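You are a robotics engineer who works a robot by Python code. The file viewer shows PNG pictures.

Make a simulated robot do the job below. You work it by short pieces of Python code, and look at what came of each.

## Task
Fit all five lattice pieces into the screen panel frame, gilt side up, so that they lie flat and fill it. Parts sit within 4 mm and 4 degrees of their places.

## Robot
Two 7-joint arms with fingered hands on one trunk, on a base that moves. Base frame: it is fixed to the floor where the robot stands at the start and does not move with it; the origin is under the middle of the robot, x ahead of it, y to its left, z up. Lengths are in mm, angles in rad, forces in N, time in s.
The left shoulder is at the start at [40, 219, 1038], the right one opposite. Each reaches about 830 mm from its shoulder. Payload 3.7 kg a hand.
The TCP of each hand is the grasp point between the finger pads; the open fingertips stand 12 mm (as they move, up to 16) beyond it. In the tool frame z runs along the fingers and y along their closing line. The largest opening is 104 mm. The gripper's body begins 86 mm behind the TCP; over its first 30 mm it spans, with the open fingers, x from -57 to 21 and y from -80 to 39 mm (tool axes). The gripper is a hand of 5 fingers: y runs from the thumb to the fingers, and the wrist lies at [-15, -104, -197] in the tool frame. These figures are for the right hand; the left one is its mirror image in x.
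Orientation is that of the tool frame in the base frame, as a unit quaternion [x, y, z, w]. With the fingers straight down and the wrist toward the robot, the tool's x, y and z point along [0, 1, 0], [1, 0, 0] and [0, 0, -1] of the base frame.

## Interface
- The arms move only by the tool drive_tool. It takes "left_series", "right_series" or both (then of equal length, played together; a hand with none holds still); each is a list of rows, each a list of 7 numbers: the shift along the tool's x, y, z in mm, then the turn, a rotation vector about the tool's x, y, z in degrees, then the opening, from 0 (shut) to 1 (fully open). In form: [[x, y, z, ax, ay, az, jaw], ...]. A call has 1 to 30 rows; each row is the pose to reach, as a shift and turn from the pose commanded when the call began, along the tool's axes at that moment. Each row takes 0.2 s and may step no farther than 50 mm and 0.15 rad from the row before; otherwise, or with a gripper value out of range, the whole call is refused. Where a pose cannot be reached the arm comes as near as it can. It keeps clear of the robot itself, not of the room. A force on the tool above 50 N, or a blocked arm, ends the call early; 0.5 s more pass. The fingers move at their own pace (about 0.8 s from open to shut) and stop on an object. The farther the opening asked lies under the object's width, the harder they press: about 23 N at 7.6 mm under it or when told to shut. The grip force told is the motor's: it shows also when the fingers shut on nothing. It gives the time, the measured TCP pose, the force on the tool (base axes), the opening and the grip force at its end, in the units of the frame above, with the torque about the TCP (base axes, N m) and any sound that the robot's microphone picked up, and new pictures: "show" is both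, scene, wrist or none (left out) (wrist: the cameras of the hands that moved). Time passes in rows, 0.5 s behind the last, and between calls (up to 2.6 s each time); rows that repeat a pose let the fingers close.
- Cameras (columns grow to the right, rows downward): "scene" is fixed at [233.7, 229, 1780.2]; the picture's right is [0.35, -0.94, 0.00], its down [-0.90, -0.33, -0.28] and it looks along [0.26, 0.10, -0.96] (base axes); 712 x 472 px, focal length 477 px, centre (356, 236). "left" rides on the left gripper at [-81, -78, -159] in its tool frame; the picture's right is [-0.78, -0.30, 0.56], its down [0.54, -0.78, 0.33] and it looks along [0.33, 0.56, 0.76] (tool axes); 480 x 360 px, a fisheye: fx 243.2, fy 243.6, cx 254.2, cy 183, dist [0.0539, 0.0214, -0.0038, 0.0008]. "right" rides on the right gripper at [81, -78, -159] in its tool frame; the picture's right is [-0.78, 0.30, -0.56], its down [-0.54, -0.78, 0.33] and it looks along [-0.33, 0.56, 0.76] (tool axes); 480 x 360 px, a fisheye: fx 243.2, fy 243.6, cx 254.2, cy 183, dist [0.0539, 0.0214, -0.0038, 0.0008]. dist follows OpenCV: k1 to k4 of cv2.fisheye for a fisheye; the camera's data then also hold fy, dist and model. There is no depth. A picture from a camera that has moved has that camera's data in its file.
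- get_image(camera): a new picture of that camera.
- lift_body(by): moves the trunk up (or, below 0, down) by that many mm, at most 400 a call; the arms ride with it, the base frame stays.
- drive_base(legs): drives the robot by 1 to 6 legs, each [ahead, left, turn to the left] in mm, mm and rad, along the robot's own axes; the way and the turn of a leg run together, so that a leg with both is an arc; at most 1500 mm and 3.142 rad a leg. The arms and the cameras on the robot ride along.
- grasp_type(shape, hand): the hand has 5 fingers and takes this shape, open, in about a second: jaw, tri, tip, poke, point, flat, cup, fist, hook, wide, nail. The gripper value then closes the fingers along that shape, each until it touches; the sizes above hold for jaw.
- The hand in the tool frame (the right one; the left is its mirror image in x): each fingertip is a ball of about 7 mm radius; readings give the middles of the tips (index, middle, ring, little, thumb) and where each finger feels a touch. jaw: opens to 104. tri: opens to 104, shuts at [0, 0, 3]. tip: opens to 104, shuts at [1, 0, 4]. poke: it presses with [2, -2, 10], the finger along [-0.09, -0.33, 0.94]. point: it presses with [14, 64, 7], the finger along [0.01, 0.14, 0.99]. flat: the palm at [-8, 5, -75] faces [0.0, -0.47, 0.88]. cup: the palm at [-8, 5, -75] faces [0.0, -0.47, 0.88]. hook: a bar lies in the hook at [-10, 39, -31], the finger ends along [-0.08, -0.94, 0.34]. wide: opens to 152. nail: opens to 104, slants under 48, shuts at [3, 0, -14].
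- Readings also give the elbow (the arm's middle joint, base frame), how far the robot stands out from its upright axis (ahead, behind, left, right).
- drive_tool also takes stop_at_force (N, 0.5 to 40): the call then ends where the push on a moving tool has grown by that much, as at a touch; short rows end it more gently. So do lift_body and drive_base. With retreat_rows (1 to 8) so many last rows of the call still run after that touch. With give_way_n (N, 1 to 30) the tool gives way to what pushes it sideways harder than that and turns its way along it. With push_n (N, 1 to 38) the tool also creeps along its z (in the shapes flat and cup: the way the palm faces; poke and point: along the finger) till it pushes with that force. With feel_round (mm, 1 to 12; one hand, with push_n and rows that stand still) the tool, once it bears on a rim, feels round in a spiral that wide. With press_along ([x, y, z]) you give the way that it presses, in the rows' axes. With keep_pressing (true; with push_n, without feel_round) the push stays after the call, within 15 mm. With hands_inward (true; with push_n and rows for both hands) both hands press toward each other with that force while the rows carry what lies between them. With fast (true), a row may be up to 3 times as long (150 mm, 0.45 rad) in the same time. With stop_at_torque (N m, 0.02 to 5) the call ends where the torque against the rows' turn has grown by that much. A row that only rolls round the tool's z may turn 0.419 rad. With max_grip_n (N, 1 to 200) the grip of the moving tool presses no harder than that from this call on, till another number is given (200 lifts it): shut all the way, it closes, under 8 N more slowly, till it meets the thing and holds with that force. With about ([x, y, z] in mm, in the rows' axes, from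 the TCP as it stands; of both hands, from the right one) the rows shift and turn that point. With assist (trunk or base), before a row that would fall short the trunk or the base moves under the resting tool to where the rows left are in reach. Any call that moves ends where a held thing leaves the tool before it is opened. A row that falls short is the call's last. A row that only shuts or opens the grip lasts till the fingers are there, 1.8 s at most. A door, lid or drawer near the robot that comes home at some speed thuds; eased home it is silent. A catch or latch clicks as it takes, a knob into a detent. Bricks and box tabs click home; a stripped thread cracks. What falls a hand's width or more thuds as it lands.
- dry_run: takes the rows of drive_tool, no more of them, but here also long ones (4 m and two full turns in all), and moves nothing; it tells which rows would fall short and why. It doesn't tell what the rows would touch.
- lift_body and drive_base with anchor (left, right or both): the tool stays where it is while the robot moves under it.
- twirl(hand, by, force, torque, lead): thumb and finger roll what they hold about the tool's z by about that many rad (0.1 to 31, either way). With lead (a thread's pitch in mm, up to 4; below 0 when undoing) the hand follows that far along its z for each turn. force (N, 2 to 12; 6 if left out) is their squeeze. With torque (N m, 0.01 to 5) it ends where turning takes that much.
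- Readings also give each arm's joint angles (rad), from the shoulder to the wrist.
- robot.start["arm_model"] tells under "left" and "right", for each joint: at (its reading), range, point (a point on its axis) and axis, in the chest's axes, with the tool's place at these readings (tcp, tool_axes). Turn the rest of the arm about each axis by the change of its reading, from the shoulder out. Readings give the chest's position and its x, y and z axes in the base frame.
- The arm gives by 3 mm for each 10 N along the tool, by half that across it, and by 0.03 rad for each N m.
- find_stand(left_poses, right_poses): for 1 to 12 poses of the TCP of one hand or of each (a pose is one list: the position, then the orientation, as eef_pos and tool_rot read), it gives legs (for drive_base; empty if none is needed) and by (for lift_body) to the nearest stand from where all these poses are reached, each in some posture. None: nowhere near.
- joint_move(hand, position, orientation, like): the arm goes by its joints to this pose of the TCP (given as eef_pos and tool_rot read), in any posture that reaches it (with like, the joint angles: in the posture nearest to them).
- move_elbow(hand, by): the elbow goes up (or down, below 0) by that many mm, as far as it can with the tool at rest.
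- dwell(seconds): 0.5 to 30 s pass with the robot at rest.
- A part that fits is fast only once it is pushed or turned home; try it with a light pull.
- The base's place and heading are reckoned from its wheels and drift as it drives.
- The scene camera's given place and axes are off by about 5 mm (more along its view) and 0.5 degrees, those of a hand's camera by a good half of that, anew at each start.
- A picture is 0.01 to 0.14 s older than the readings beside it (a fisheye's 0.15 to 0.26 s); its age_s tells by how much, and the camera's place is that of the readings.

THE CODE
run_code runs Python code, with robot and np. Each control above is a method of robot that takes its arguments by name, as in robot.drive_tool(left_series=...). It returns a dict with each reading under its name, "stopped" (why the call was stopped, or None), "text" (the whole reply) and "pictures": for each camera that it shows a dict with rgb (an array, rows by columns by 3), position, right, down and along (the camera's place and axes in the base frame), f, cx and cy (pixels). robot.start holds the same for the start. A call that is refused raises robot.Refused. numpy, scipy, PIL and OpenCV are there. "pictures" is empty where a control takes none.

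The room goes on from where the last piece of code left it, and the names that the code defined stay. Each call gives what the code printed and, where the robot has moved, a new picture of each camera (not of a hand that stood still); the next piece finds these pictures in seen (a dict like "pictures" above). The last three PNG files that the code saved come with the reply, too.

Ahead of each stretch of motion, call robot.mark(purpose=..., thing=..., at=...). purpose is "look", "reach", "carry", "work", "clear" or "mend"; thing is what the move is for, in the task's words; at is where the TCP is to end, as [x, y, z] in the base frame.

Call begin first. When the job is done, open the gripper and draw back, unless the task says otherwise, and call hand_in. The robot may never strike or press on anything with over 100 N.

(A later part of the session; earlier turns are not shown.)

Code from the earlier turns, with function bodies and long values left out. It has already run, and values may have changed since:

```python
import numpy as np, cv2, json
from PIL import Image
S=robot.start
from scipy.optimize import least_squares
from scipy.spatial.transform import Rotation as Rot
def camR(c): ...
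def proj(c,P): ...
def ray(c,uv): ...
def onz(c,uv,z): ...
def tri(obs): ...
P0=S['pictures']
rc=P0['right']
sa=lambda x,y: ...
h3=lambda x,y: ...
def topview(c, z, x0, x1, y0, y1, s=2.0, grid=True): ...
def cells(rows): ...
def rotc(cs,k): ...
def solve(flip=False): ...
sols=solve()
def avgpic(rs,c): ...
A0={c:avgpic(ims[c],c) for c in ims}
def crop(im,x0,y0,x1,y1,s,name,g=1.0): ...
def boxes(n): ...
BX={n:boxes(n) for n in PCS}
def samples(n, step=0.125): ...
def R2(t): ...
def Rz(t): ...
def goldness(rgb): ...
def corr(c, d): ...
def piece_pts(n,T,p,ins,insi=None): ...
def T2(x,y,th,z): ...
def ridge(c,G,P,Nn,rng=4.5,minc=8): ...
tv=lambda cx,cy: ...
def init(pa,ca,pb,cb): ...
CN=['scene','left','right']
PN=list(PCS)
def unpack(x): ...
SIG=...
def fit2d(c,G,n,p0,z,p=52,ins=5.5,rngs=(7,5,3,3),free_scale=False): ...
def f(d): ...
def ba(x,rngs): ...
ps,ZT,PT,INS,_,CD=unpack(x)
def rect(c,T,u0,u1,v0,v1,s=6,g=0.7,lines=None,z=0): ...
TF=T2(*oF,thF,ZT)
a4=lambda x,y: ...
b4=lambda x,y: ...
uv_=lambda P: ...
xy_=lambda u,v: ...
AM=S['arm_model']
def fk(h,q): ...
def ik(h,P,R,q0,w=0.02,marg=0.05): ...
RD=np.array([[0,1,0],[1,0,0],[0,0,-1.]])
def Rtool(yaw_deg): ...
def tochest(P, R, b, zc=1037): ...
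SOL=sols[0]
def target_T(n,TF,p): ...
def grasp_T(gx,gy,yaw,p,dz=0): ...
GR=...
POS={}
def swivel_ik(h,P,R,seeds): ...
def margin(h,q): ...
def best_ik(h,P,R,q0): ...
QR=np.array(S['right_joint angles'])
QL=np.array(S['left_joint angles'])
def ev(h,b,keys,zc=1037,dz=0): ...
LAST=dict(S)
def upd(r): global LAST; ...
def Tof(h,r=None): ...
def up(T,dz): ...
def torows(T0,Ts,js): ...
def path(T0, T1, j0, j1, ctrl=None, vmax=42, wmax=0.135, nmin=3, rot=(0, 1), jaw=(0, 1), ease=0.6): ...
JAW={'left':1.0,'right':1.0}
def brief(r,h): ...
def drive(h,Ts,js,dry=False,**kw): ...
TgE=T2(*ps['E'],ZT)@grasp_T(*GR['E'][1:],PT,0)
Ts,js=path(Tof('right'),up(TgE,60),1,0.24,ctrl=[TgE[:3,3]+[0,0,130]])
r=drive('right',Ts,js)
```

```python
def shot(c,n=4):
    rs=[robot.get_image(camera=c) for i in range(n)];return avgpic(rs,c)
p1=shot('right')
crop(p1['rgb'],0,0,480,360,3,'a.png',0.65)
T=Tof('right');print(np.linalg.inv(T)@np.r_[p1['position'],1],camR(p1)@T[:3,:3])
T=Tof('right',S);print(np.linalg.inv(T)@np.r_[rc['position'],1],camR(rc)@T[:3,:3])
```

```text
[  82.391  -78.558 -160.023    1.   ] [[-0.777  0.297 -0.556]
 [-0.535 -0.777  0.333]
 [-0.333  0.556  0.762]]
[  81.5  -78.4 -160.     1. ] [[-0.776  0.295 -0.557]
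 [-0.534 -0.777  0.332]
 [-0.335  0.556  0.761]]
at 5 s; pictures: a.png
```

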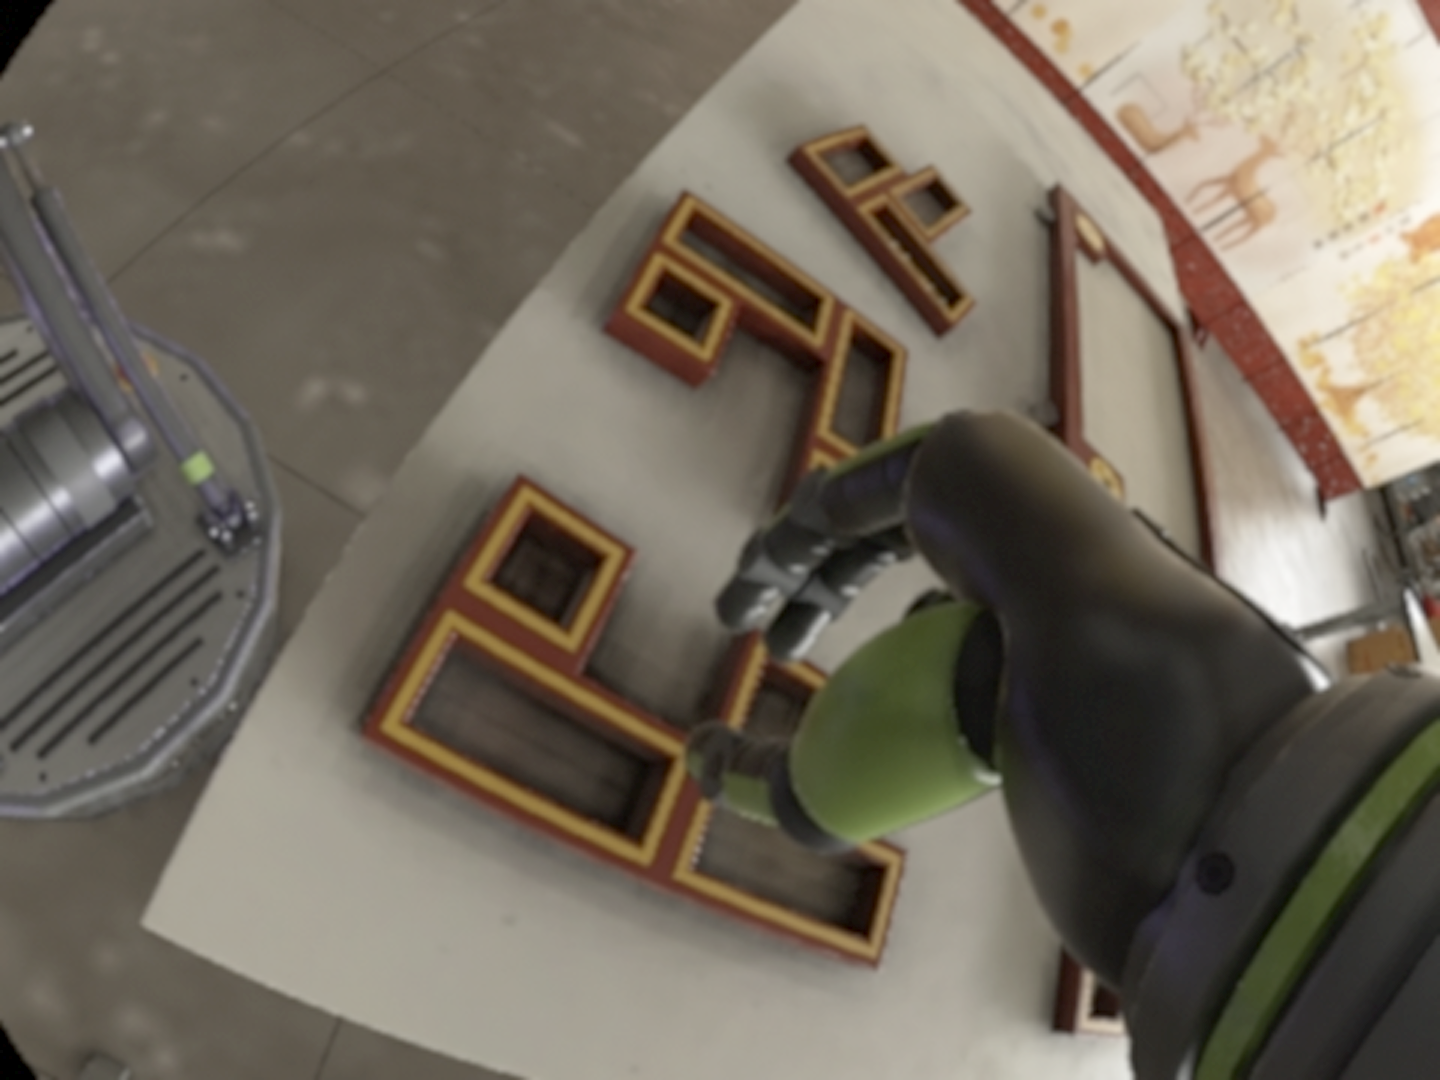

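```python
from scipy.sparse import lil_matrix
def T6(d):
    T=np.eye(4);T[:3,:3]=Rot.from_rotvec(d[3:6]).as_matrix();T[:3,3]=d[:3];return T
def camT(c):
    T=np.eye(4);T[:3,:3]=camR(c).T;T[:3,3]=c['position'];return T
def withT(c,T):
    c2=dict(c);c2['position']=T[:3,3];c2['right'],c2['down'],c2['along']=T[:3,:3].T;return c2
def polymask(polys,shape=(360,480),s=3.):
    m=np.zeros(shape,np.uint8)
    for p in polys: cv2.fillPoly(m,[np.round(np.array(p)/s).astype(np.int32)],1)
    return m
HANDPOLY=[(700,610),(735,530),(800,460),(950,395),(1030,405),(1180,535),(1330,660),(1440,655),(1440,1080),(1120,1080),(1105,985),(1020,905),(985,805),(840,865),(710,815),(670,760),(700,710),(775,725),(790,675),(750,650)]
MASK={'right':polymask([HANDPOLY])}
PAR={};PRI={}
def addpar(k,v,sig=None,mean=None):
    PAR[k]=np.array(v,float).copy()
    if sig is not None: PRI[k]=(np.array(PAR[k] if mean is None else mean,float).copy(),np.array(sig,float))
addpar('geo',[PT,INS,ZT])
for c in CN: addpar('cam:'+c,CD[c],SIG[c],np.zeros(6))
for n in PN: addpar(n+'0',ps[n])
VIEWS=[]
VS=np.array([.4,.4,.4,.0012,.0012,.0012])
def addview(cam,pic,objs,stand=0,mask=None,name=None):
    i=len(VIEWS);v=dict(cam=cam,pic=pic,objs=list(objs),stand=stand,G=goldness(pic['rgb']),i=i,T=camT(pic),mask=mask,obs={},name=name)
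    if cam!='scene': addpar('v%d'%i,np.zeros(6),VS)
    VIEWS.append(v);return v
def standT(k,P=None):
    P=P or PAR
    if k==0: return np.eye(4)
    C=np.eye(4);C[:3,3]=STC[k];return C@T6(P['st%d'%k])@np.linalg.inv(C)
STC={}
# nominal camera in the tool frame
CIT={h:np.linalg.inv(Tof(h,S))@camT(P0[h]) for h in ['left','right']}
def view_T(v,P):
    if v['cam']=='scene': return v['T']@T6(P['cam:scene'])
    return standT(v['stand'],P)@v['T']@T6(P['v%d'%v['i']])@T6(P['cam:'+v['cam']])
def tool_T(v,P):  # tool pose in the world for a hand view
    return standT(v['stand'],P)@v['T']@T6(P['v%d'%v['i']])@np.linalg.inv(CIT[v['cam']])
HELD0={}
def obj_T(o,v,P):
    if o[1]=='0': return T2(*P[o],P['geo'][2])
    if o[1]=='h':
        hv=v if v['cam']!='scene' else v['hv']
        return tool_T(hv,P)@HELD0[o]@T6(P[o])
    if o[1]=='p': return T2(*P[o],P['geo'][2]+P['dzp'][0])
def deps(v,o):
    d=['geo','cam:'+v['cam'],o]
    hv=v if v['cam']!='scene' else (v.get('hv') if o[1]=='h' else None)
    if hv is not None:
        d.append('v%d'%hv['i'])
        if hv['stand']: d.append('st%d'%hv['stand'])
    if o[1]=='p': d.append('dzp')
    return d
def model_pts(o,v,P):
    if o[0]=='F': return frame_pts(P)
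    return piece_pts(o[0],obj_T(o,v,P),P['geo'][0],P['geo'][1])
def detect(v,o,rng,minc=5):
    c=withT(v['pic'],view_T(v,PAR));P,Nn=model_pts(o,v,PAR)
    if o[0]=='F': uv,ok=frame_detect(c,v,P,Nn,rng)
    else: uv,ok,t=ridge(c,v['G'],P,Nn,rng,minc)
    # pixel scale across the line
    Tn=np.cross(Nn,[0,0,1.]);u0=proj(c,P);a=proj(c,P+Tn)-u0;b=proj(c,P+Nn)-u0
    a/=np.linalg.norm(a,axis=1)[:,None];nrm=np.c_[-a[:,1],a[:,0]];s=np.abs((b*nrm).sum(1))
    ok&=s>0.27
    for m in (v['mask'],v.get('masks',{}).get(o)):
        if m is not None:
            H,W=m.shape;ui=np.clip(u0.round().astype(int),0,[W-1,H-1]);ok&=m[ui[:,1],ui[:,0]]==0
    v['obs'][o]=(uv[ok],nrm[ok],ok)
def resid(v,o,P):
    uv,nrm,ok=v['obs'][o];Q,_=model_pts(o,v,P)
    return ((proj(withT(v['pic'],view_T(v,P)),Q[ok])-uv)*nrm).sum(1)
def solve_ba(free=None,views=None,iters=4,sig=0.45,verbose=False):
    views=VIEWS if views is None else views
    keys=[k for k in PAR if free is None or k in free];off={};n=0
    for k in keys: off[k]=n;n+=len(PAR[k])
    for it in range(iters):
        H=np.eye(n)*1e-9;g=np.zeros(n)
        for v in views:
            for o in v['objs']:
                if o not in v['obs'] or len(v['obs'][o][0])<6: continue
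                r=resid(v,o,PAR);w=1/(1+(r/0.45)**2)/sig**2 if it>0 else 1/(1+(r/1.5)**2)/sig**2
                if o[0]=='F': w=w*FW
                cols=[];J=[]
                for k in (fdeps(v) if o[0]=='F' else deps(v,o)):
                    if k not in off: continue
                    for j in range(len(PAR[k])):
                        old=PAR[k][j];PAR[k][j]=old+1e-5;J.append((resid(v,o,PAR)-r)/1e-5);PAR[k][j]=old;cols.append(off[k]+j)
                if not cols: continue
                J=np.array(J).T;H[np.ix_(cols,cols)]+=J.T@(J*w[:,None]);g[cols]+=J.T@(w*r)
        for k in keys:
            if k in PRI:
                m,s=PRI[k];ix=np.arange(len(m))+off[k];H[ix,ix]+=1/s**2;g[ix]+=(PAR[k]-m)/s**2
        d=-np.linalg.solve(H,g)
        for k in keys: PAR[k]+=d[off[k]:off[k]+len(PAR[k])]
    sd=np.sqrt(np.diag(np.linalg.inv(H)));return {k:sd[off[k]:off[k]+len(PAR[k])] for k in keys}
def report(views):
    for v in views:
        print(v['i'],v['cam'],{o:(len(v['obs'][o][0]),round(float(np.median(np.abs(resid(v,o,PAR)))),2)) for o in v['objs'] if o in v['obs'] and len(v['obs'][o][0])})
def overlay(v,name,s=3,box=None,g=0.65):
    c=withT(v['pic'],view_T(v,PAR));im=cv2.resize(v['pic']['rgb'],None,fx=s,fy=s,interpolation=cv2.INTER_CUBIC);im=(255*(im/255.)**g).astype(np.uint8)
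    for o in v['objs']:
        Q,_=model_pts(o,v,PAR);u=proj(c,Q);ok=v['obs'][o][2] if o in v['obs'] else np.zeros(len(u),bool)
        for p,k in zip(u,ok): cv2.circle(im,tuple(np.round((p+.5)*s-.5).astype(int).tolist()),2,(0,255,255) if k else (255,0,255),-1)
    if box: im=im[box[1]*s:box[3]*s,box[0]*s:box[2]*s]
    Image.fromarray(im).save(name)
ALL0=[n+'0' for n in PN]
addview('scene',A0['scene'],ALL0);addview('left',A0['left'],ALL0);addview('right',A0['right'],['A0','B0','D0','E0'])
v=addview('right',p1,['C0','D0','E0'],mask=MASK['right'])
for rng in (5,4,3):
    for w in VIEWS:
        for o in w['objs']: detect(w,o,rng)
    sd=solve_ba()
report(VIEWS)
for k in PAR: print(k,PAR[k],sd[k])
overlay(v,'a.png')
```

```text
0 scene {'A0': (108, 0.05), 'B0': (112, 0.04), 'C0': (108, 0.04), 'D0': (112, 0.04), 'E0': (112, 0.03)}
1 left {'A0': (65, 0.06), 'B0': (25, 0.04), 'C0': (108, 0.05), 'D0': (112, 0.04), 'E0': (61, 0.04)}
2 right {'A0': (98, 0.04), 'B0': (62, 0.05), 'D0': (50, 0.04), 'E0': (112, 0.04)}
3 right {'C0': (59, 0.06), 'D0': (75, 0.04), 'E0': (81, 0.06)}
geo [ 51.797   6.746 779.244] [0.181 0.037 2.184]
cam:scene [-1.376  2.684 -1.602 -0.002 -0.007  0.001] [1.955 1.747 2.463 0.002 0.002 0.002]
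cam:left [ 2.101 -2.049 -0.244  0.004  0.007  0.002] [1.345 1.254 1.425 0.002 0.002 0.002]
cam:right [ 2.842  2.219  0.779  0.003  0.002 -0.004] [0.993 0.772 1.304 0.002 0.002 0.002]
A0 [548.537 383.599  -1.257] [1.048 1.197 0.003]
B0 [667.455 284.55   -1.23 ] [1.254 1.058 0.003]
C0 [300.108 604.316  -1.608] [1.264 1.871 0.003]
D0 [290.349 329.323  -1.202] [0.756 0.984 0.003]
E0 [355.716 150.047  -1.309] [0.465 0.534 0.002]
v1 [ 0.084 -0.082 -0.006  0.     0.001  0.   ] [0.396 0.395 0.397 0.001 0.001 0.001]
v2 [ 0.116 -0.009 -0.25   0.    -0.    -0.   ] [0.389 0.394 0.375 0.001 0.001 0.001]
v3 [-0.002  0.098  0.27   0.     0.001 -0.   ] [0.392 0.395 0.376 0.001 0.001 0.001]
at 5 s; pictures: a.png
```

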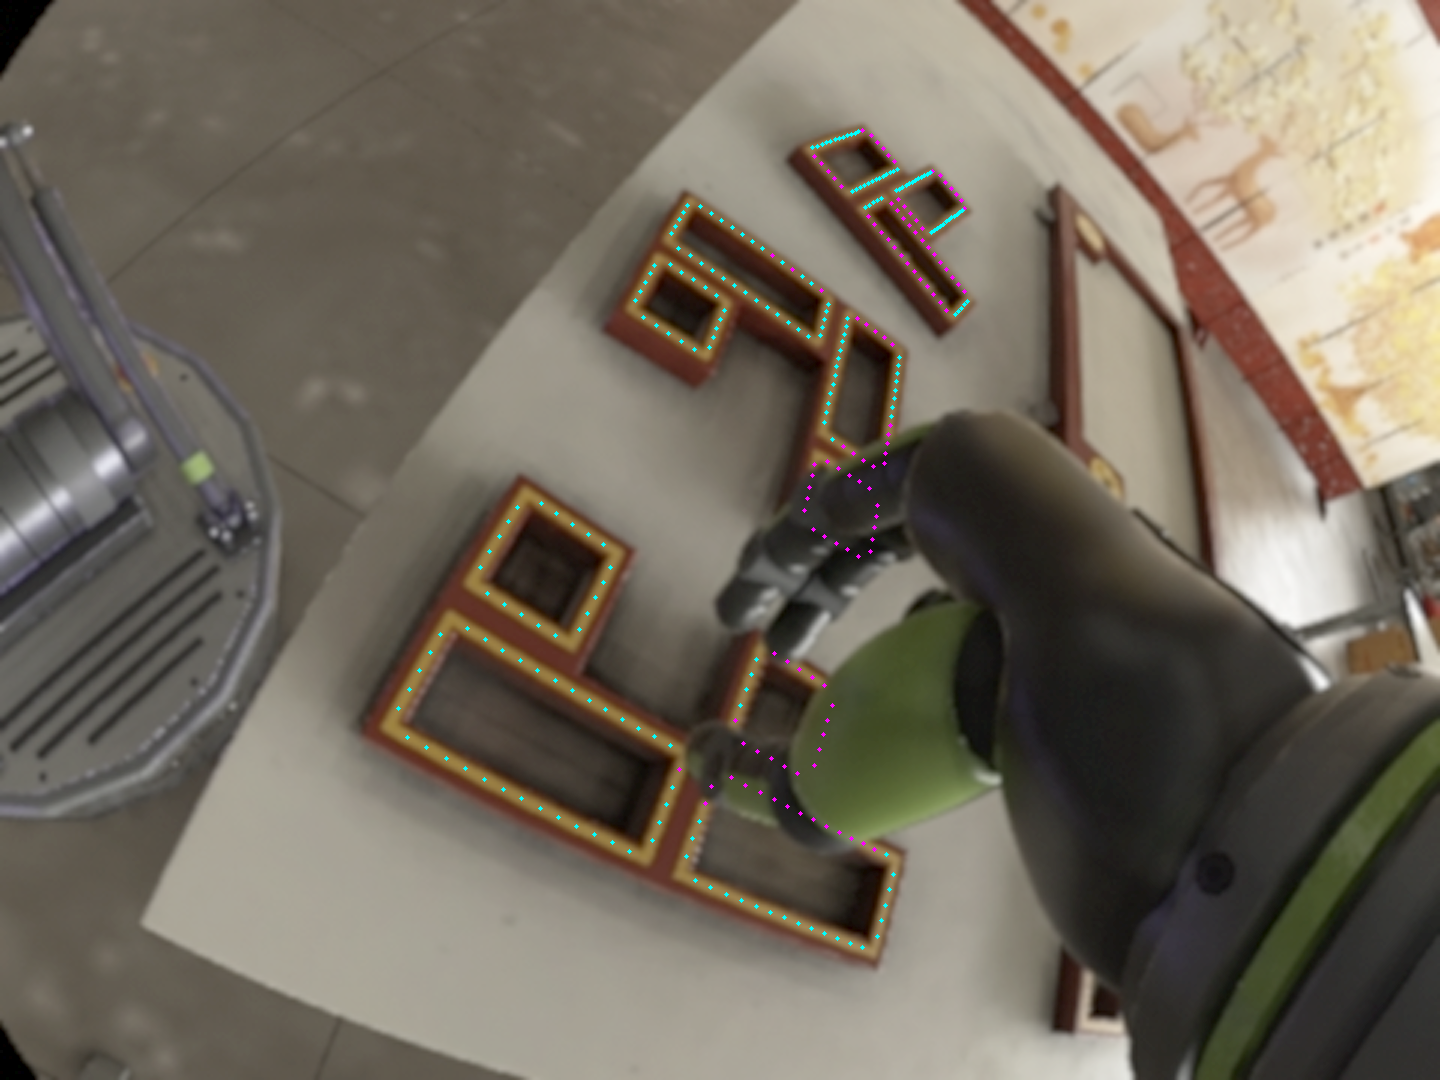

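```python
sd=solve_ba(sig=0.2)
for k in ['geo','cam:right','E0']: print(k,PAR[k],sd[k])
cv=withT(v['pic'],view_T(v,PAR))
def side(c,T,p0,p1_,name=None,s=10):
    # vertical face from p0 to p1_ (piece mm)
    p0=np.array(p0,float);p1_=np.array(p1_,float);L=np.linalg.norm(p1_-p0)
    a,zz=np.meshgrid(np.arange(-8,L+8,1/s),np.arange(6,-32,-1/s))
    Q=np.c_[p0+np.outer(a.ravel(),(p1_-p0)/L),zz.ravel()]@T[:3,:3].T+T[:3,3];uv=proj(c,Q).astype(np.float32)
    o=cv2.remap(c['rgb'],uv[:,0].reshape(a.shape),uv[:,1].reshape(a.shape),cv2.INTER_CUBIC);o=(255*(o/255.)**.55).astype(np.uint8)
    for z in range(0,-30,-5): o[int((6-z)*s),::4]=(0,255,255)
    return o
p=PAR['geo'][0];TD=T2(*PAR['D0'],PAR['geo'][2]);TC=T2(*PAR['C0'],PAR['geo'][2])
o1=side(cv,TD,(2*p-1.2,0),(2*p-1.2,p));o2=side(cv,TC,(3*p-1.2,0),(3*p-1.2,p));o3=side(cv,TD,(p-1.2,p),(p-1.2,2*p))
Image.fromarray(np.vstack([o1,o2,o3])).save('a.png')
im=cv2.resize(p1['rgb'],None,fx=8,fy=8,interpolation=cv2.INTER_CUBIC);im=(255*(im/255.)**.5).astype(np.uint8)
Tt=tool_T(v,PAR)
for t in np.array(LAST['right_fingertips'])[[0,1,4]]:
    W=Tt[:3,:3]@t+Tt[:3,3];u=proj(cv,W)[0];rr=7/np.linalg.norm(W-cv['position'])*250*8
    cv2.circle(im,tuple(((u+.5)*8).astype(int).tolist()),int(rr),(255,0,0),2)
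Image.fromarray(im[140*8:300*8,205*8:345*8]).save('b.png')
print('screen foot',uv_(onz(cv,[h3(1322,512),h3(1200,343)],0)))
cl=withT(VIEWS[1]['pic'],view_T(VIEWS[1],PAR));print(uv_(onz(cl,[h3(218,572)],0)))
```

```text
geo [ 51.674   6.732 780.345] [0.157 0.024 2.022]
cam:right [ 2.896  1.892  0.545  0.003  0.002 -0.004] [0.952 0.686 1.24  0.001 0.001 0.002]
E0 [355.75  150.019  -1.309] [0.416 0.451 0.002]
screen foot [[-3566.938  4929.293]
 [-3512.417  3046.322]]
[[-3537.605  4918.47 ]]
at 5 s; pictures: a.png, b.png
```

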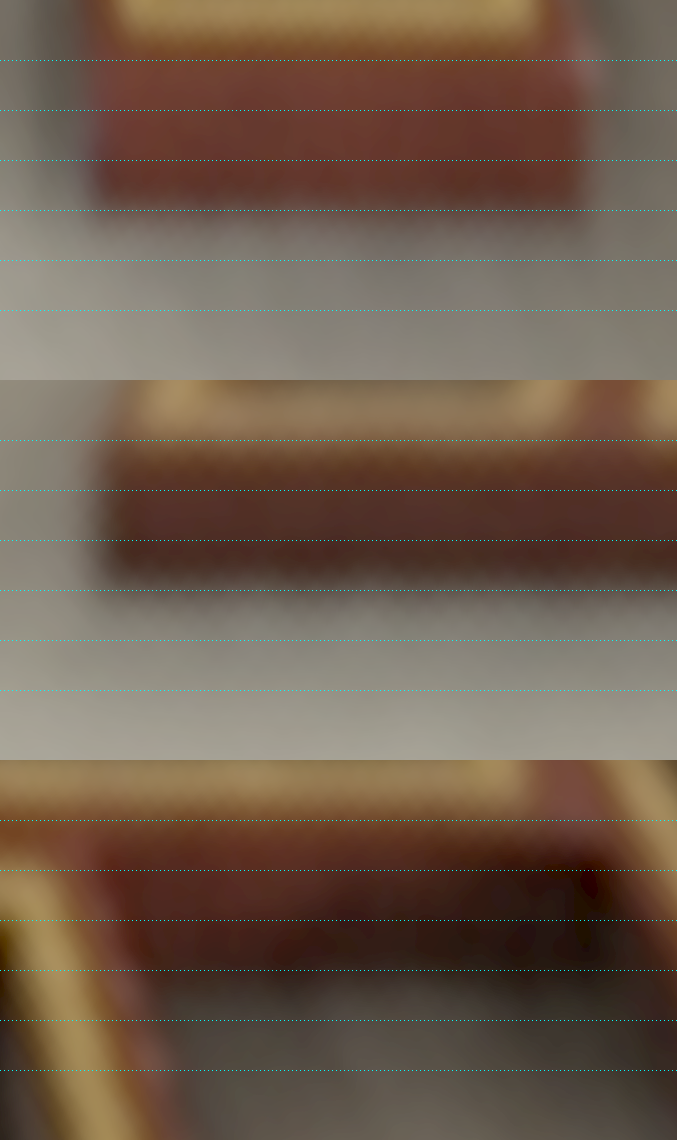

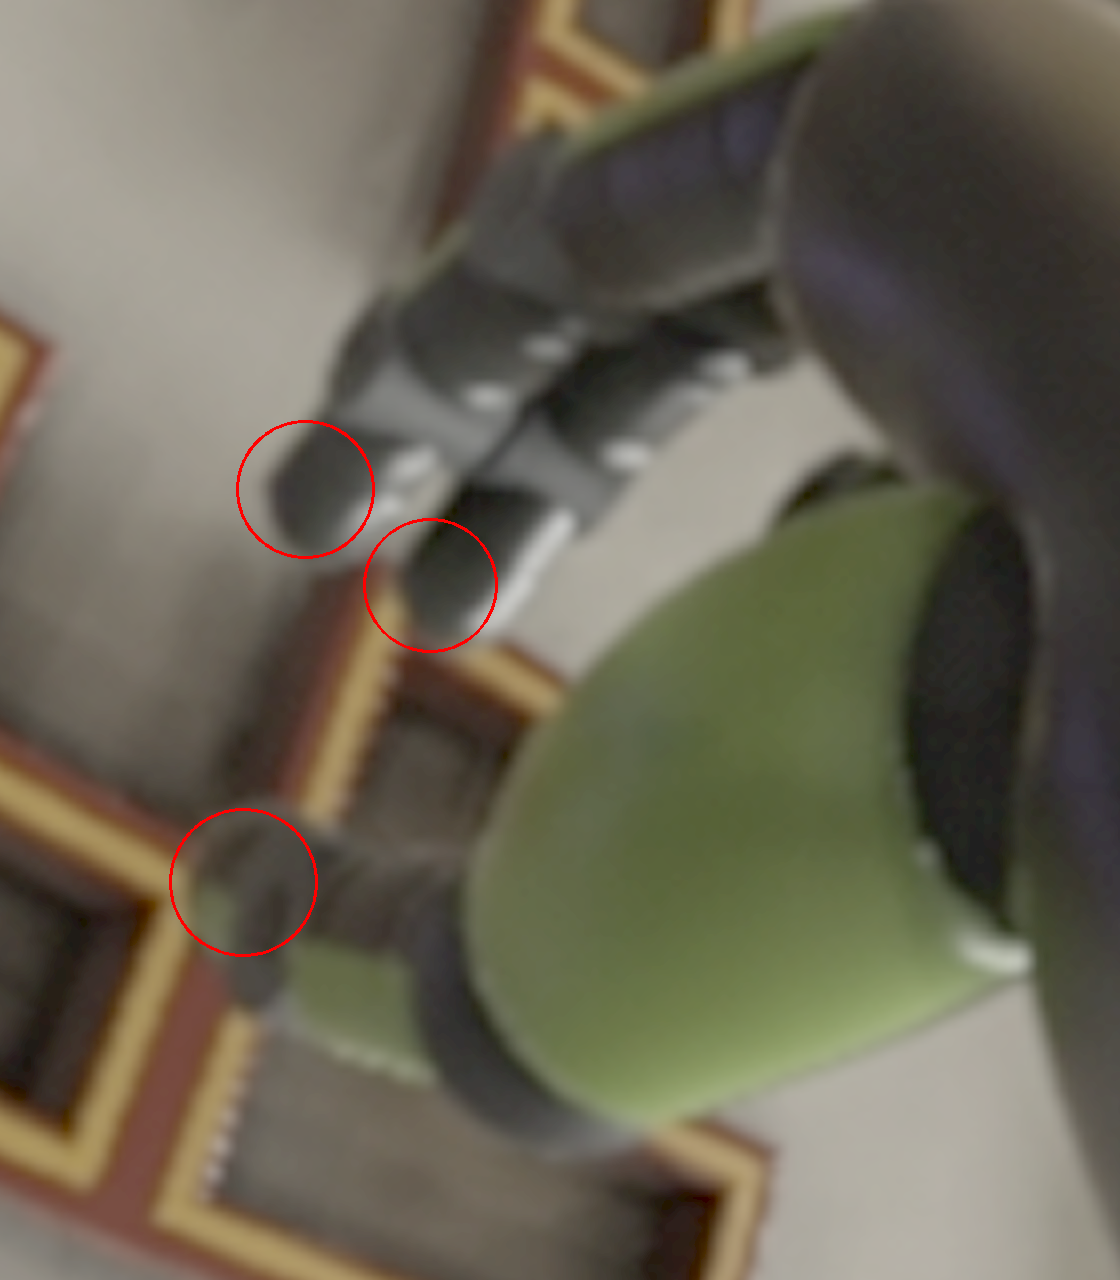

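```python
def pieceT(o): return obj_T(o,None,PAR)
TgE=pieceT('E0')@grasp_T(*GR['E'][1:],PAR['geo'][0],0);print(TgE[:3,3])
robot.mark(purpose='reach',thing='lattice piece (near right, E)',at=[float(TgE[0,3]),float(TgE[1,3]),776.])
Ts,js=path(Tof('right'),up(TgE,15),.24,.24,vmax=22)
r=drive('right',Ts,js)
err=Tof('right')[:3,3]-up(TgE,15)[:3,3];print('err',err)
if np.linalg.norm(err[:2])<1.5:
    Ts=[up(TgE,z) for z in (10,5,1,-2,-4,-6,-8,-10)]
    r=drive('right',Ts,[.24]*len(Ts),stop_at_force=3)
    print(r['text'][:300])
```

```text
[444.549 114.195 780.345]
t 6.2 stopped None | pos [444.5 113.8 794.7] rot [ -0.19  -0.37 105.51] F [0.3, -0.1, -0.9] M [0.01, -0.03, 0.03] gap 24.6 grip 0.0
   q [1.248, 0.122, -1.264, 1.332, 1.616, -1.244, -0.749] elbow [343.7, -236.1, 950.2] chest [0.8, 2.1, 1047.0] tips [[9.3, 20.7, 4.1], [-8.3, 19.1, 4.1], [-25.7, -6.8, -54.7], [-37.3, -8.5, -61.2], [0.7, -20.8, 3.2]]
    right joints allow a turn about the tool's z of [2.967, -1.047]
err [-0.049 -0.395 -0.645]
t 8.5 stopped stopped in row 8 (right hand): the force on the tool changed by as much as was asked; the commanded pose now lies on the row's line, as far along as the tool got | pos [444.5 114.9 772.2] rot [  0.     0.37 104.95] F [-0.4, -0.2, 0.3] M [0.01, 0.02, 0.0] gap 25.5 grip 0.0
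   q [1.21, 0.119, -1.278, 1.307, 1.597, -1.223, -0.77] elbow [339.5, -239.6, 942.1] chest [0.6, 2.2, 1047.0] tips [[9.3, 20.7, 4.1], [-8.3, 19.1, 4.1], [-25.7, -6.8, -54.7], [-37.3, -8.5, -61.2], [0.5, -20.0, 3.9]]
    right joints allow a turn about the tool's z of [2.967, -1.047]
    stopped in row 8 (right hand) the force on the tool changed by as much as was asked; the commanded pose now lies on the row's line, as far along as the tool got
time: 8.5
left_eef_pos: [321.8, 496.5, 1077.0]
left_tool_rot: [0.707, 0.707, -0.002, -0.001]
left_ft_force: [0.7, -0.4, -0.1]
left_moment: [0.01, -0.01, 0.02]
left_finger_gap: 103.5
left_finger_force: 0.0
left_shape: jaw
left_fingertips: [[-5.6, 58.2, 3.2], [11.1, 58.7, 4.2], [28.0, 60.7, 0.6], [42.
at 9 s; pictures: scene, right
```

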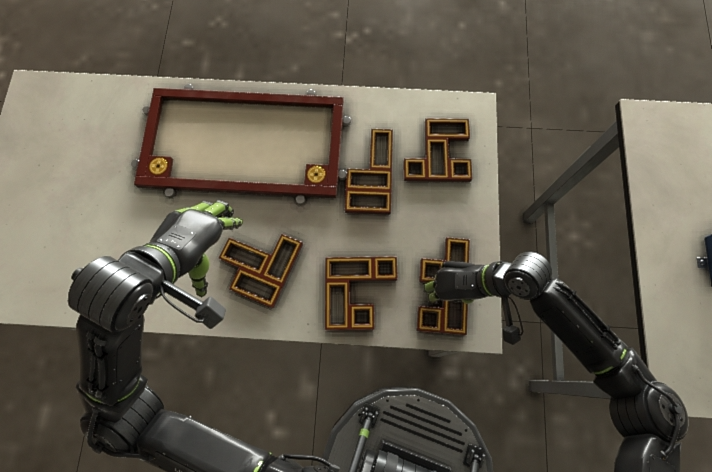

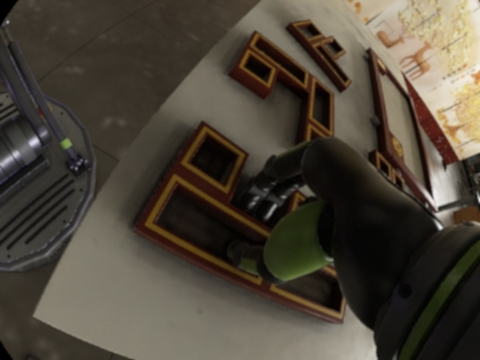

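```python
p2=shot('right')
T=Tof('right');print(np.linalg.inv(T)@np.r_[p2['position'],1],camR(p2)@T[:3,:3])
PRI['geo']=(np.array([52,6.75,776.8]),np.array([.3,1,1.0]))
v=addview('right',p2,['C0','D0','E0'],mask=MASK['right'])
for rng in (5,3):
    for o in v['objs']: detect(v,o,rng)
    sd=solve_ba(sig=0.2)
report(VIEWS)
for k in PAR: print(k,PAR[k],sd[k])
overlay(v,'a.png')
print(np.linalg.inv(pieceT('E0'))@tool_T(v,PAR))
```

```text
[  81.626  -80.695 -159.658    1.   ] [[-0.778  0.294 -0.555]
 [-0.532 -0.778  0.334]
 [-0.334  0.555  0.762]]
0 scene {'A0': (108, 0.05), 'B0': (112, 0.04), 'C0': (108, 0.04), 'D0': (112, 0.04), 'E0': (112, 0.03)}
1 left {'A0': (65, 0.05), 'B0': (25, 0.05), 'C0': (108, 0.05), 'D0': (112, 0.04), 'E0': (61, 0.04)}
2 right {'A0': (98, 0.04), 'B0': (62, 0.05), 'D0': (50, 0.04), 'E0': (112, 0.05)}
3 right {'C0': (59, 0.06), 'D0': (75, 0.04), 'E0': (81, 0.04)}
4 right {'C0': (58, 0.05), 'D0': (78, 0.05), 'E0': (62, 0.06)}
geo [ 51.915   6.762 777.181] [0.101 0.017 0.871]
cam:scene [-1.594  3.016 -1.798 -0.001 -0.007  0.001] [1.213 1.085 1.878 0.001 0.001 0.002]
cam:left [ 1.659 -1.146  0.99   0.004  0.007  0.001] [1.098 0.799 1.052 0.002 0.001 0.002]
cam:right [ 1.853  2.079  1.676  0.003  0.003 -0.005] [0.569 0.448 0.751 0.001 0.001 0.002]
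A0 [549.285 384.656  -1.257] [0.823 0.775 0.002]
B0 [668.562 285.422  -1.229] [0.817 0.817 0.002]
C0 [300.141 605.754  -1.607] [1.205 1.083 0.002]
D0 [290.525 330.155  -1.202] [0.665 0.628 0.002]
E0 [356.104 150.463  -1.308] [0.371 0.393 0.002]
v1 [ 0.066 -0.046  0.025  0.     0.001  0.   ] [0.394 0.393 0.396 0.001 0.001 0.001]
v2 [ 0.27  -0.113 -0.415  0.    -0.001  0.   ] [0.381 0.389 0.357 0.001 0.001 0.001]
v3 [ 0.011  1.006  0.786  0.     0.001 -0.   ] [0.297 0.288 0.268 0.001 0.001 0.001]
v4 [-0.206 -0.81  -0.327  0.     0.001 -0.   ] [0.307 0.292 0.289 0.001 0.001 0.001]
[[-0.004 -1.     0.003 59.324]
 [-1.     0.003 -0.007 75.104]
 [ 0.007 -0.003 -1.    -5.082]
 [ 0.     0.     0.     1.   ]]
at 9 s; pictures: a.png
```

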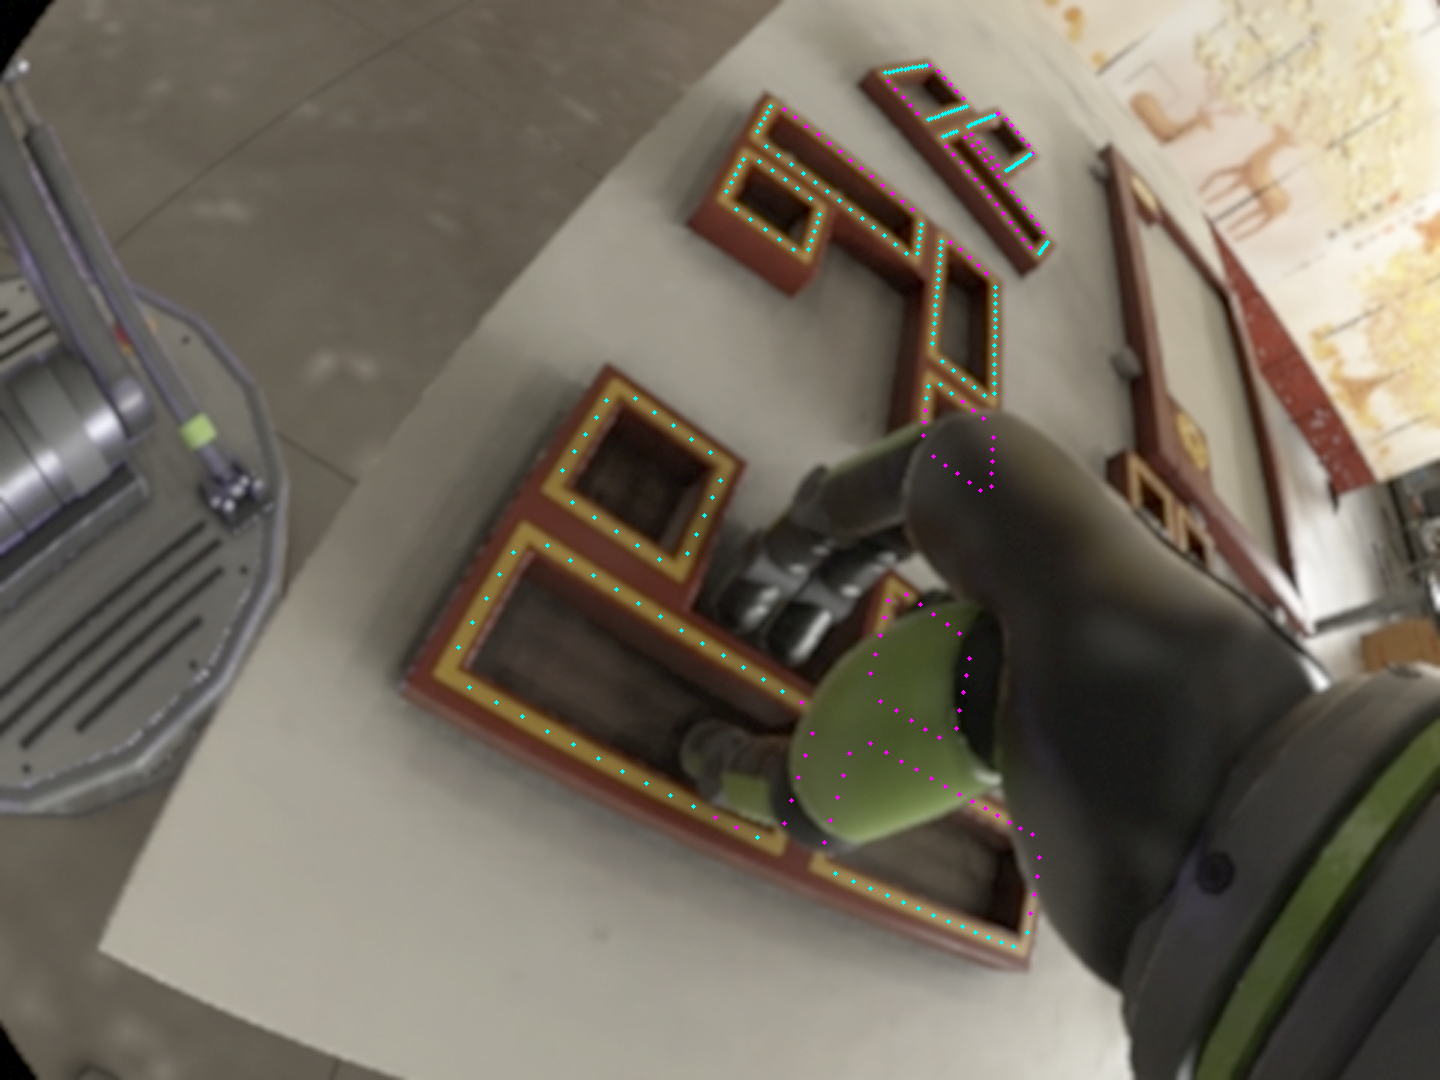

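```python
VS=np.array([.7,.7,.7,.0015,.0015,.0015])
for k in PAR:
    if k[0]=='v': PRI[k]=(np.zeros(6),VS)
def rel(h,rows,**kw):
    r=upd(robot.drive_tool(**{h+'_series':[[float(a) for a in row] for row in rows]},**kw));JAW[h]=rows[-1][6];brief(r,h);return r
r=rel('right',[[0,0,-1,0,0,0,.2],[0,0,-1,0,0,0,0],[0,0,-1,0,0,0,0],[0,0,-1,0,0,0,0]])
print(r['text'][r['text'].find('right_eef'):][:600])
T=Tof('right')
if r['right_finger_gap']>4:
    robot.mark(purpose='carry',thing='lattice piece (E)',at=[float(T[0,3]),float(T[1,3]),float(T[2,3]+75)])
    r=rel('right',[[0,0,-z,0,0,0,0] for z in (4,14,30,50,67,75)])
```

```text
t 10.0 stopped None | pos [444.  113.9 771.7] rot [  0.28   0.28 104.82] F [1.3, -0.2, 1.7] M [0.02, 0.03, -0.02] gap 11.6 grip 22.8
   q [1.211, 0.119, -1.276, 1.307, 1.597, -1.223, -0.77] elbow [337.9, -235.1, 938.8] chest [0.7, 2.2, 1047.0] tips [[8.0, 10.7, 2.3], [-9.3, 10.9, 2.7], [-25.2, -6.9, -61.8], [-35.9, -8.2, -67.2], [0.8, -9.0, 0.9]]
    left_mean force [-0.08, 0.04, -0.28]
    right_mean force [-0.04, 0.05, 0.1]
    right_touch [[8.3, 7.2, 3.4], [-8.7, 6.2, 3.3], None, None, [0.7, -4.5, 0.7]]
    right joints allow a turn about the tool's z of [2.967, -1.047]
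right_eef_pos: [444.0, 113.9, 771.7]
right_tool_rot: [-0.129, 0.992, 0.0, -0.003]
right_ft_force: [1.3, -0.2, 1.7]
right_mean force: [-0.04, 0.05, 0.1]
right_moment: [0.02, 0.03, -0.02]
right_finger_gap: 11.6
right_finger_force: 22.8
right_shape: tri
right_fingertips: [[8.0, 10.7, 2.3], [-9.3, 10.9, 2.7], [-25.2, -6.9, -61.8], [-35.9, -8.2, -67.2], [0.8, -9.0, 0.9]]
right_touch: [[8.3, 7.2, 3.4], [-8.7, 6.2, 3.3], -, -, [0.7, -4.5, 0.7]]
right_joint angles: [1.211, 0.119, -1.276, 1.307, 1.597, -1.223, -0.77]
right_elbow: [337.9, -235.1, 938.8]
right joints allow a turn about the tool's z of: [
t 11.7 stopped None | pos [443.6 115.  849. ] rot [  0.19   0.37 104.82] F [-0.5, -0.1, -1.6] M [-0.02, 0.04, -0.02] gap 10.2 grip 22.8
   q [1.325, 0.112, -1.199, 1.347, 1.651, -1.332, -0.679] elbow [349.3, -234.3, 976.4] chest [0.8, 2.2, 1047.0] tips [[8.0, 10.7, 2.3], [-9.7, 11.0, 3.1], [-25.0, -5.5, -64.8], [-37.3, -5.5, -71.0], [0.8, -9.0, 0.9]]
    right_touch [[8.6, 7.1, 2.7], [-8.6, 6.4, 2.8], None, None, [1.3, -3.2, 1.3]]
    right joints allow a turn about the tool's z of [2.967, -1.047]
at 12 s; pictures: scene, right
```

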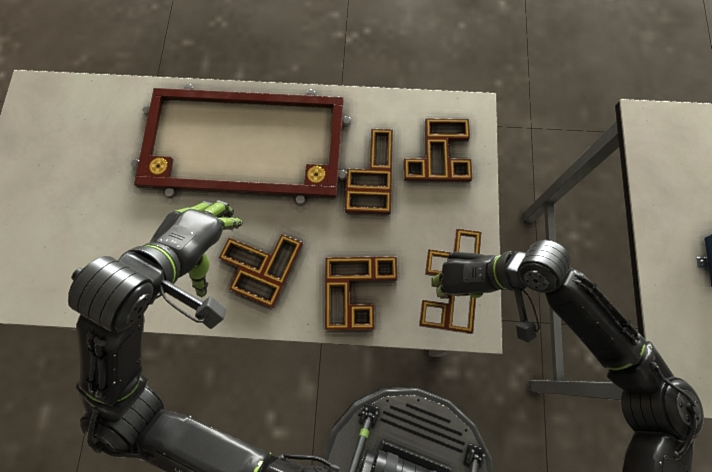

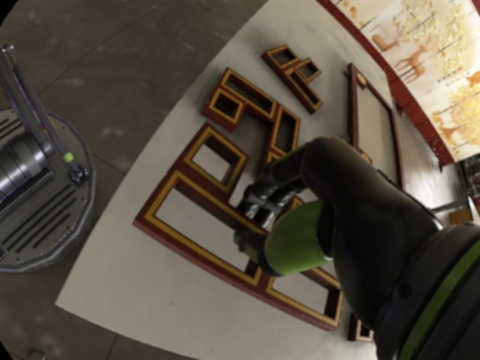

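```python
def fuse(pic,h):
    # average the camera place with the one that follows from the TCP reading
    Ta=camT(pic);Tb=Tof(h)@CITN[h];d=np.linalg.inv(Ta)@Tb
    return withT(pic,Ta@T6(0.5*np.r_[d[:3,3],Rot.from_matrix(d[:3,:3]).as_rotvec()]))
Rn=np.array([[-0.777,0.2955,-0.556],[-0.534,-0.7773,0.333],[-0.334,0.5556,0.7617]]);u_,s_,vt_=np.linalg.svd(Rn);Rn=u_@vt_
CITN={'right':np.eye(4),'left':np.eye(4)}
CITN['right'][:3,:3]=Rn.T;CITN['right'][:3,3]=[81.3,-78.4,-159.4]
Rl=Rn*np.array([-1,1,1]);Rl[0]*=-1
CITN['left'][:3,:3]=Rl.T;CITN['left'][:3,3]=[-81.3,-78.4,-159.4]
print(CIT['left'],CITN['left'])
CIT=CITN
p3=shot('right');s3=shot('scene')
T=Tof('right');print(np.linalg.inv(T)@np.r_[p3['position'],1])
HELD0['Eh']=np.linalg.inv(tool_T(VIEWS[4],PAR))@pieceT('E0');addpar('Eh',np.zeros(6),[20,20,20,.3,.3,.3])
HANDPOLY2=[(715,620),(745,530),(800,460),(950,395),(1030,405),(1180,535),(1330,660),(1440,655),(1440,1080),(1120,1080),(1105,985),(1020,905),(985,805),(840,860),(730,790),(685,725),(715,675),(775,700),(770,680),(735,660)]
MASK['right']=polymask([HANDPOLY2])
v=addview('right',fuse(p3,'right'),['Eh','C0'],mask=MASK['right'])
def hullmask(c,pts,grow=3):
    m=np.zeros(c['rgb'].shape[:2],np.uint8)
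    for P in pts:
        u=proj(c,P);cv2.fillConvexPoly(m,cv2.convexHull(np.round(u).astype(np.int32)),1)
    return cv2.dilate(m,np.ones((2*grow+1,2*grow+1),np.uint8))
def box_pts(x0,x1,y0,y1,z0,z1,T):
    P=np.array([[a,b,c] for a in np.linspace(x0,x1,4) for b in np.linspace(y0,y1,4) for c in (z0,z1)]);return P@T[:3,:3].T+T[:3,3]
def hand_pts(Tt,h):
    s=1 if h=='right' else -1
    return [box_pts(-20*s,20*s,-28,30,-30,10,Tt),box_pts(-58*s,24*s,-70,55,-130,-30,Tt),box_pts(-60*s,30*s,-150,-20,-240,-110,Tt),box_pts(55*s,110*s,-110,-55,-200,-140,Tt)]
def piece_hulls(n,T,p=52):
    return [box_pts(b[0]*p,b[2]*p,b[1]*p,b[3]*p,-16,0,T) for b in BX[n].values()]
w=addview('scene',s3,['Eh','A0','B0','C0','D0']);w['hv']=v
w['mask']=hullmask(withT(s3,view_T(w,PAR)),hand_pts(tool_T(v,PAR),'right'),1)
for rng in (6,5,3,3):
    for q in (v,w):
        for o in q['objs']: detect(q,o,rng)
    sd=solve_ba(sig=0.2,free=['Eh','v%d'%v['i']],views=[v,w])
sd=solve_ba(sig=0.2)
report([v,w]);print(PAR['Eh'][:3],np.degrees(PAR['Eh'][3:]),sd['Eh'],PAR['geo'])
overlay(v,'a.png');overlay(w,'b.png',5,(300,180,600,380))
```

```text
[[  -0.775    0.535    0.335  -80.926]
 [  -0.295   -0.776    0.558  -81.026]
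 [   0.559    0.334    0.759 -159.571]
 [   0.       0.       0.       1.   ]] [[  -0.777    0.534    0.334  -81.3  ]
 [  -0.295   -0.777    0.556  -78.4  ]
 [   0.556    0.333    0.762 -159.4  ]
 [   0.       0.       0.       1.   ]]
[  80.556  -79.591 -161.607    1.   ]
5 right {'Eh': (70, 0.05), 'C0': (61, 0.04)}
6 scene {'Eh': (49, 0.04), 'A0': (108, 0.05), 'B0': (112, 0.04), 'C0': (108, 0.03), 'D0': (112, 0.04)}
[-4.078  2.705 -2.05 ] [-1.228 -2.138 -3.461] [0.559 0.551 0.919 0.002 0.002 0.002] [ 51.93    6.761 777.083]
at 12 s; pictures: a.png, b.png
```

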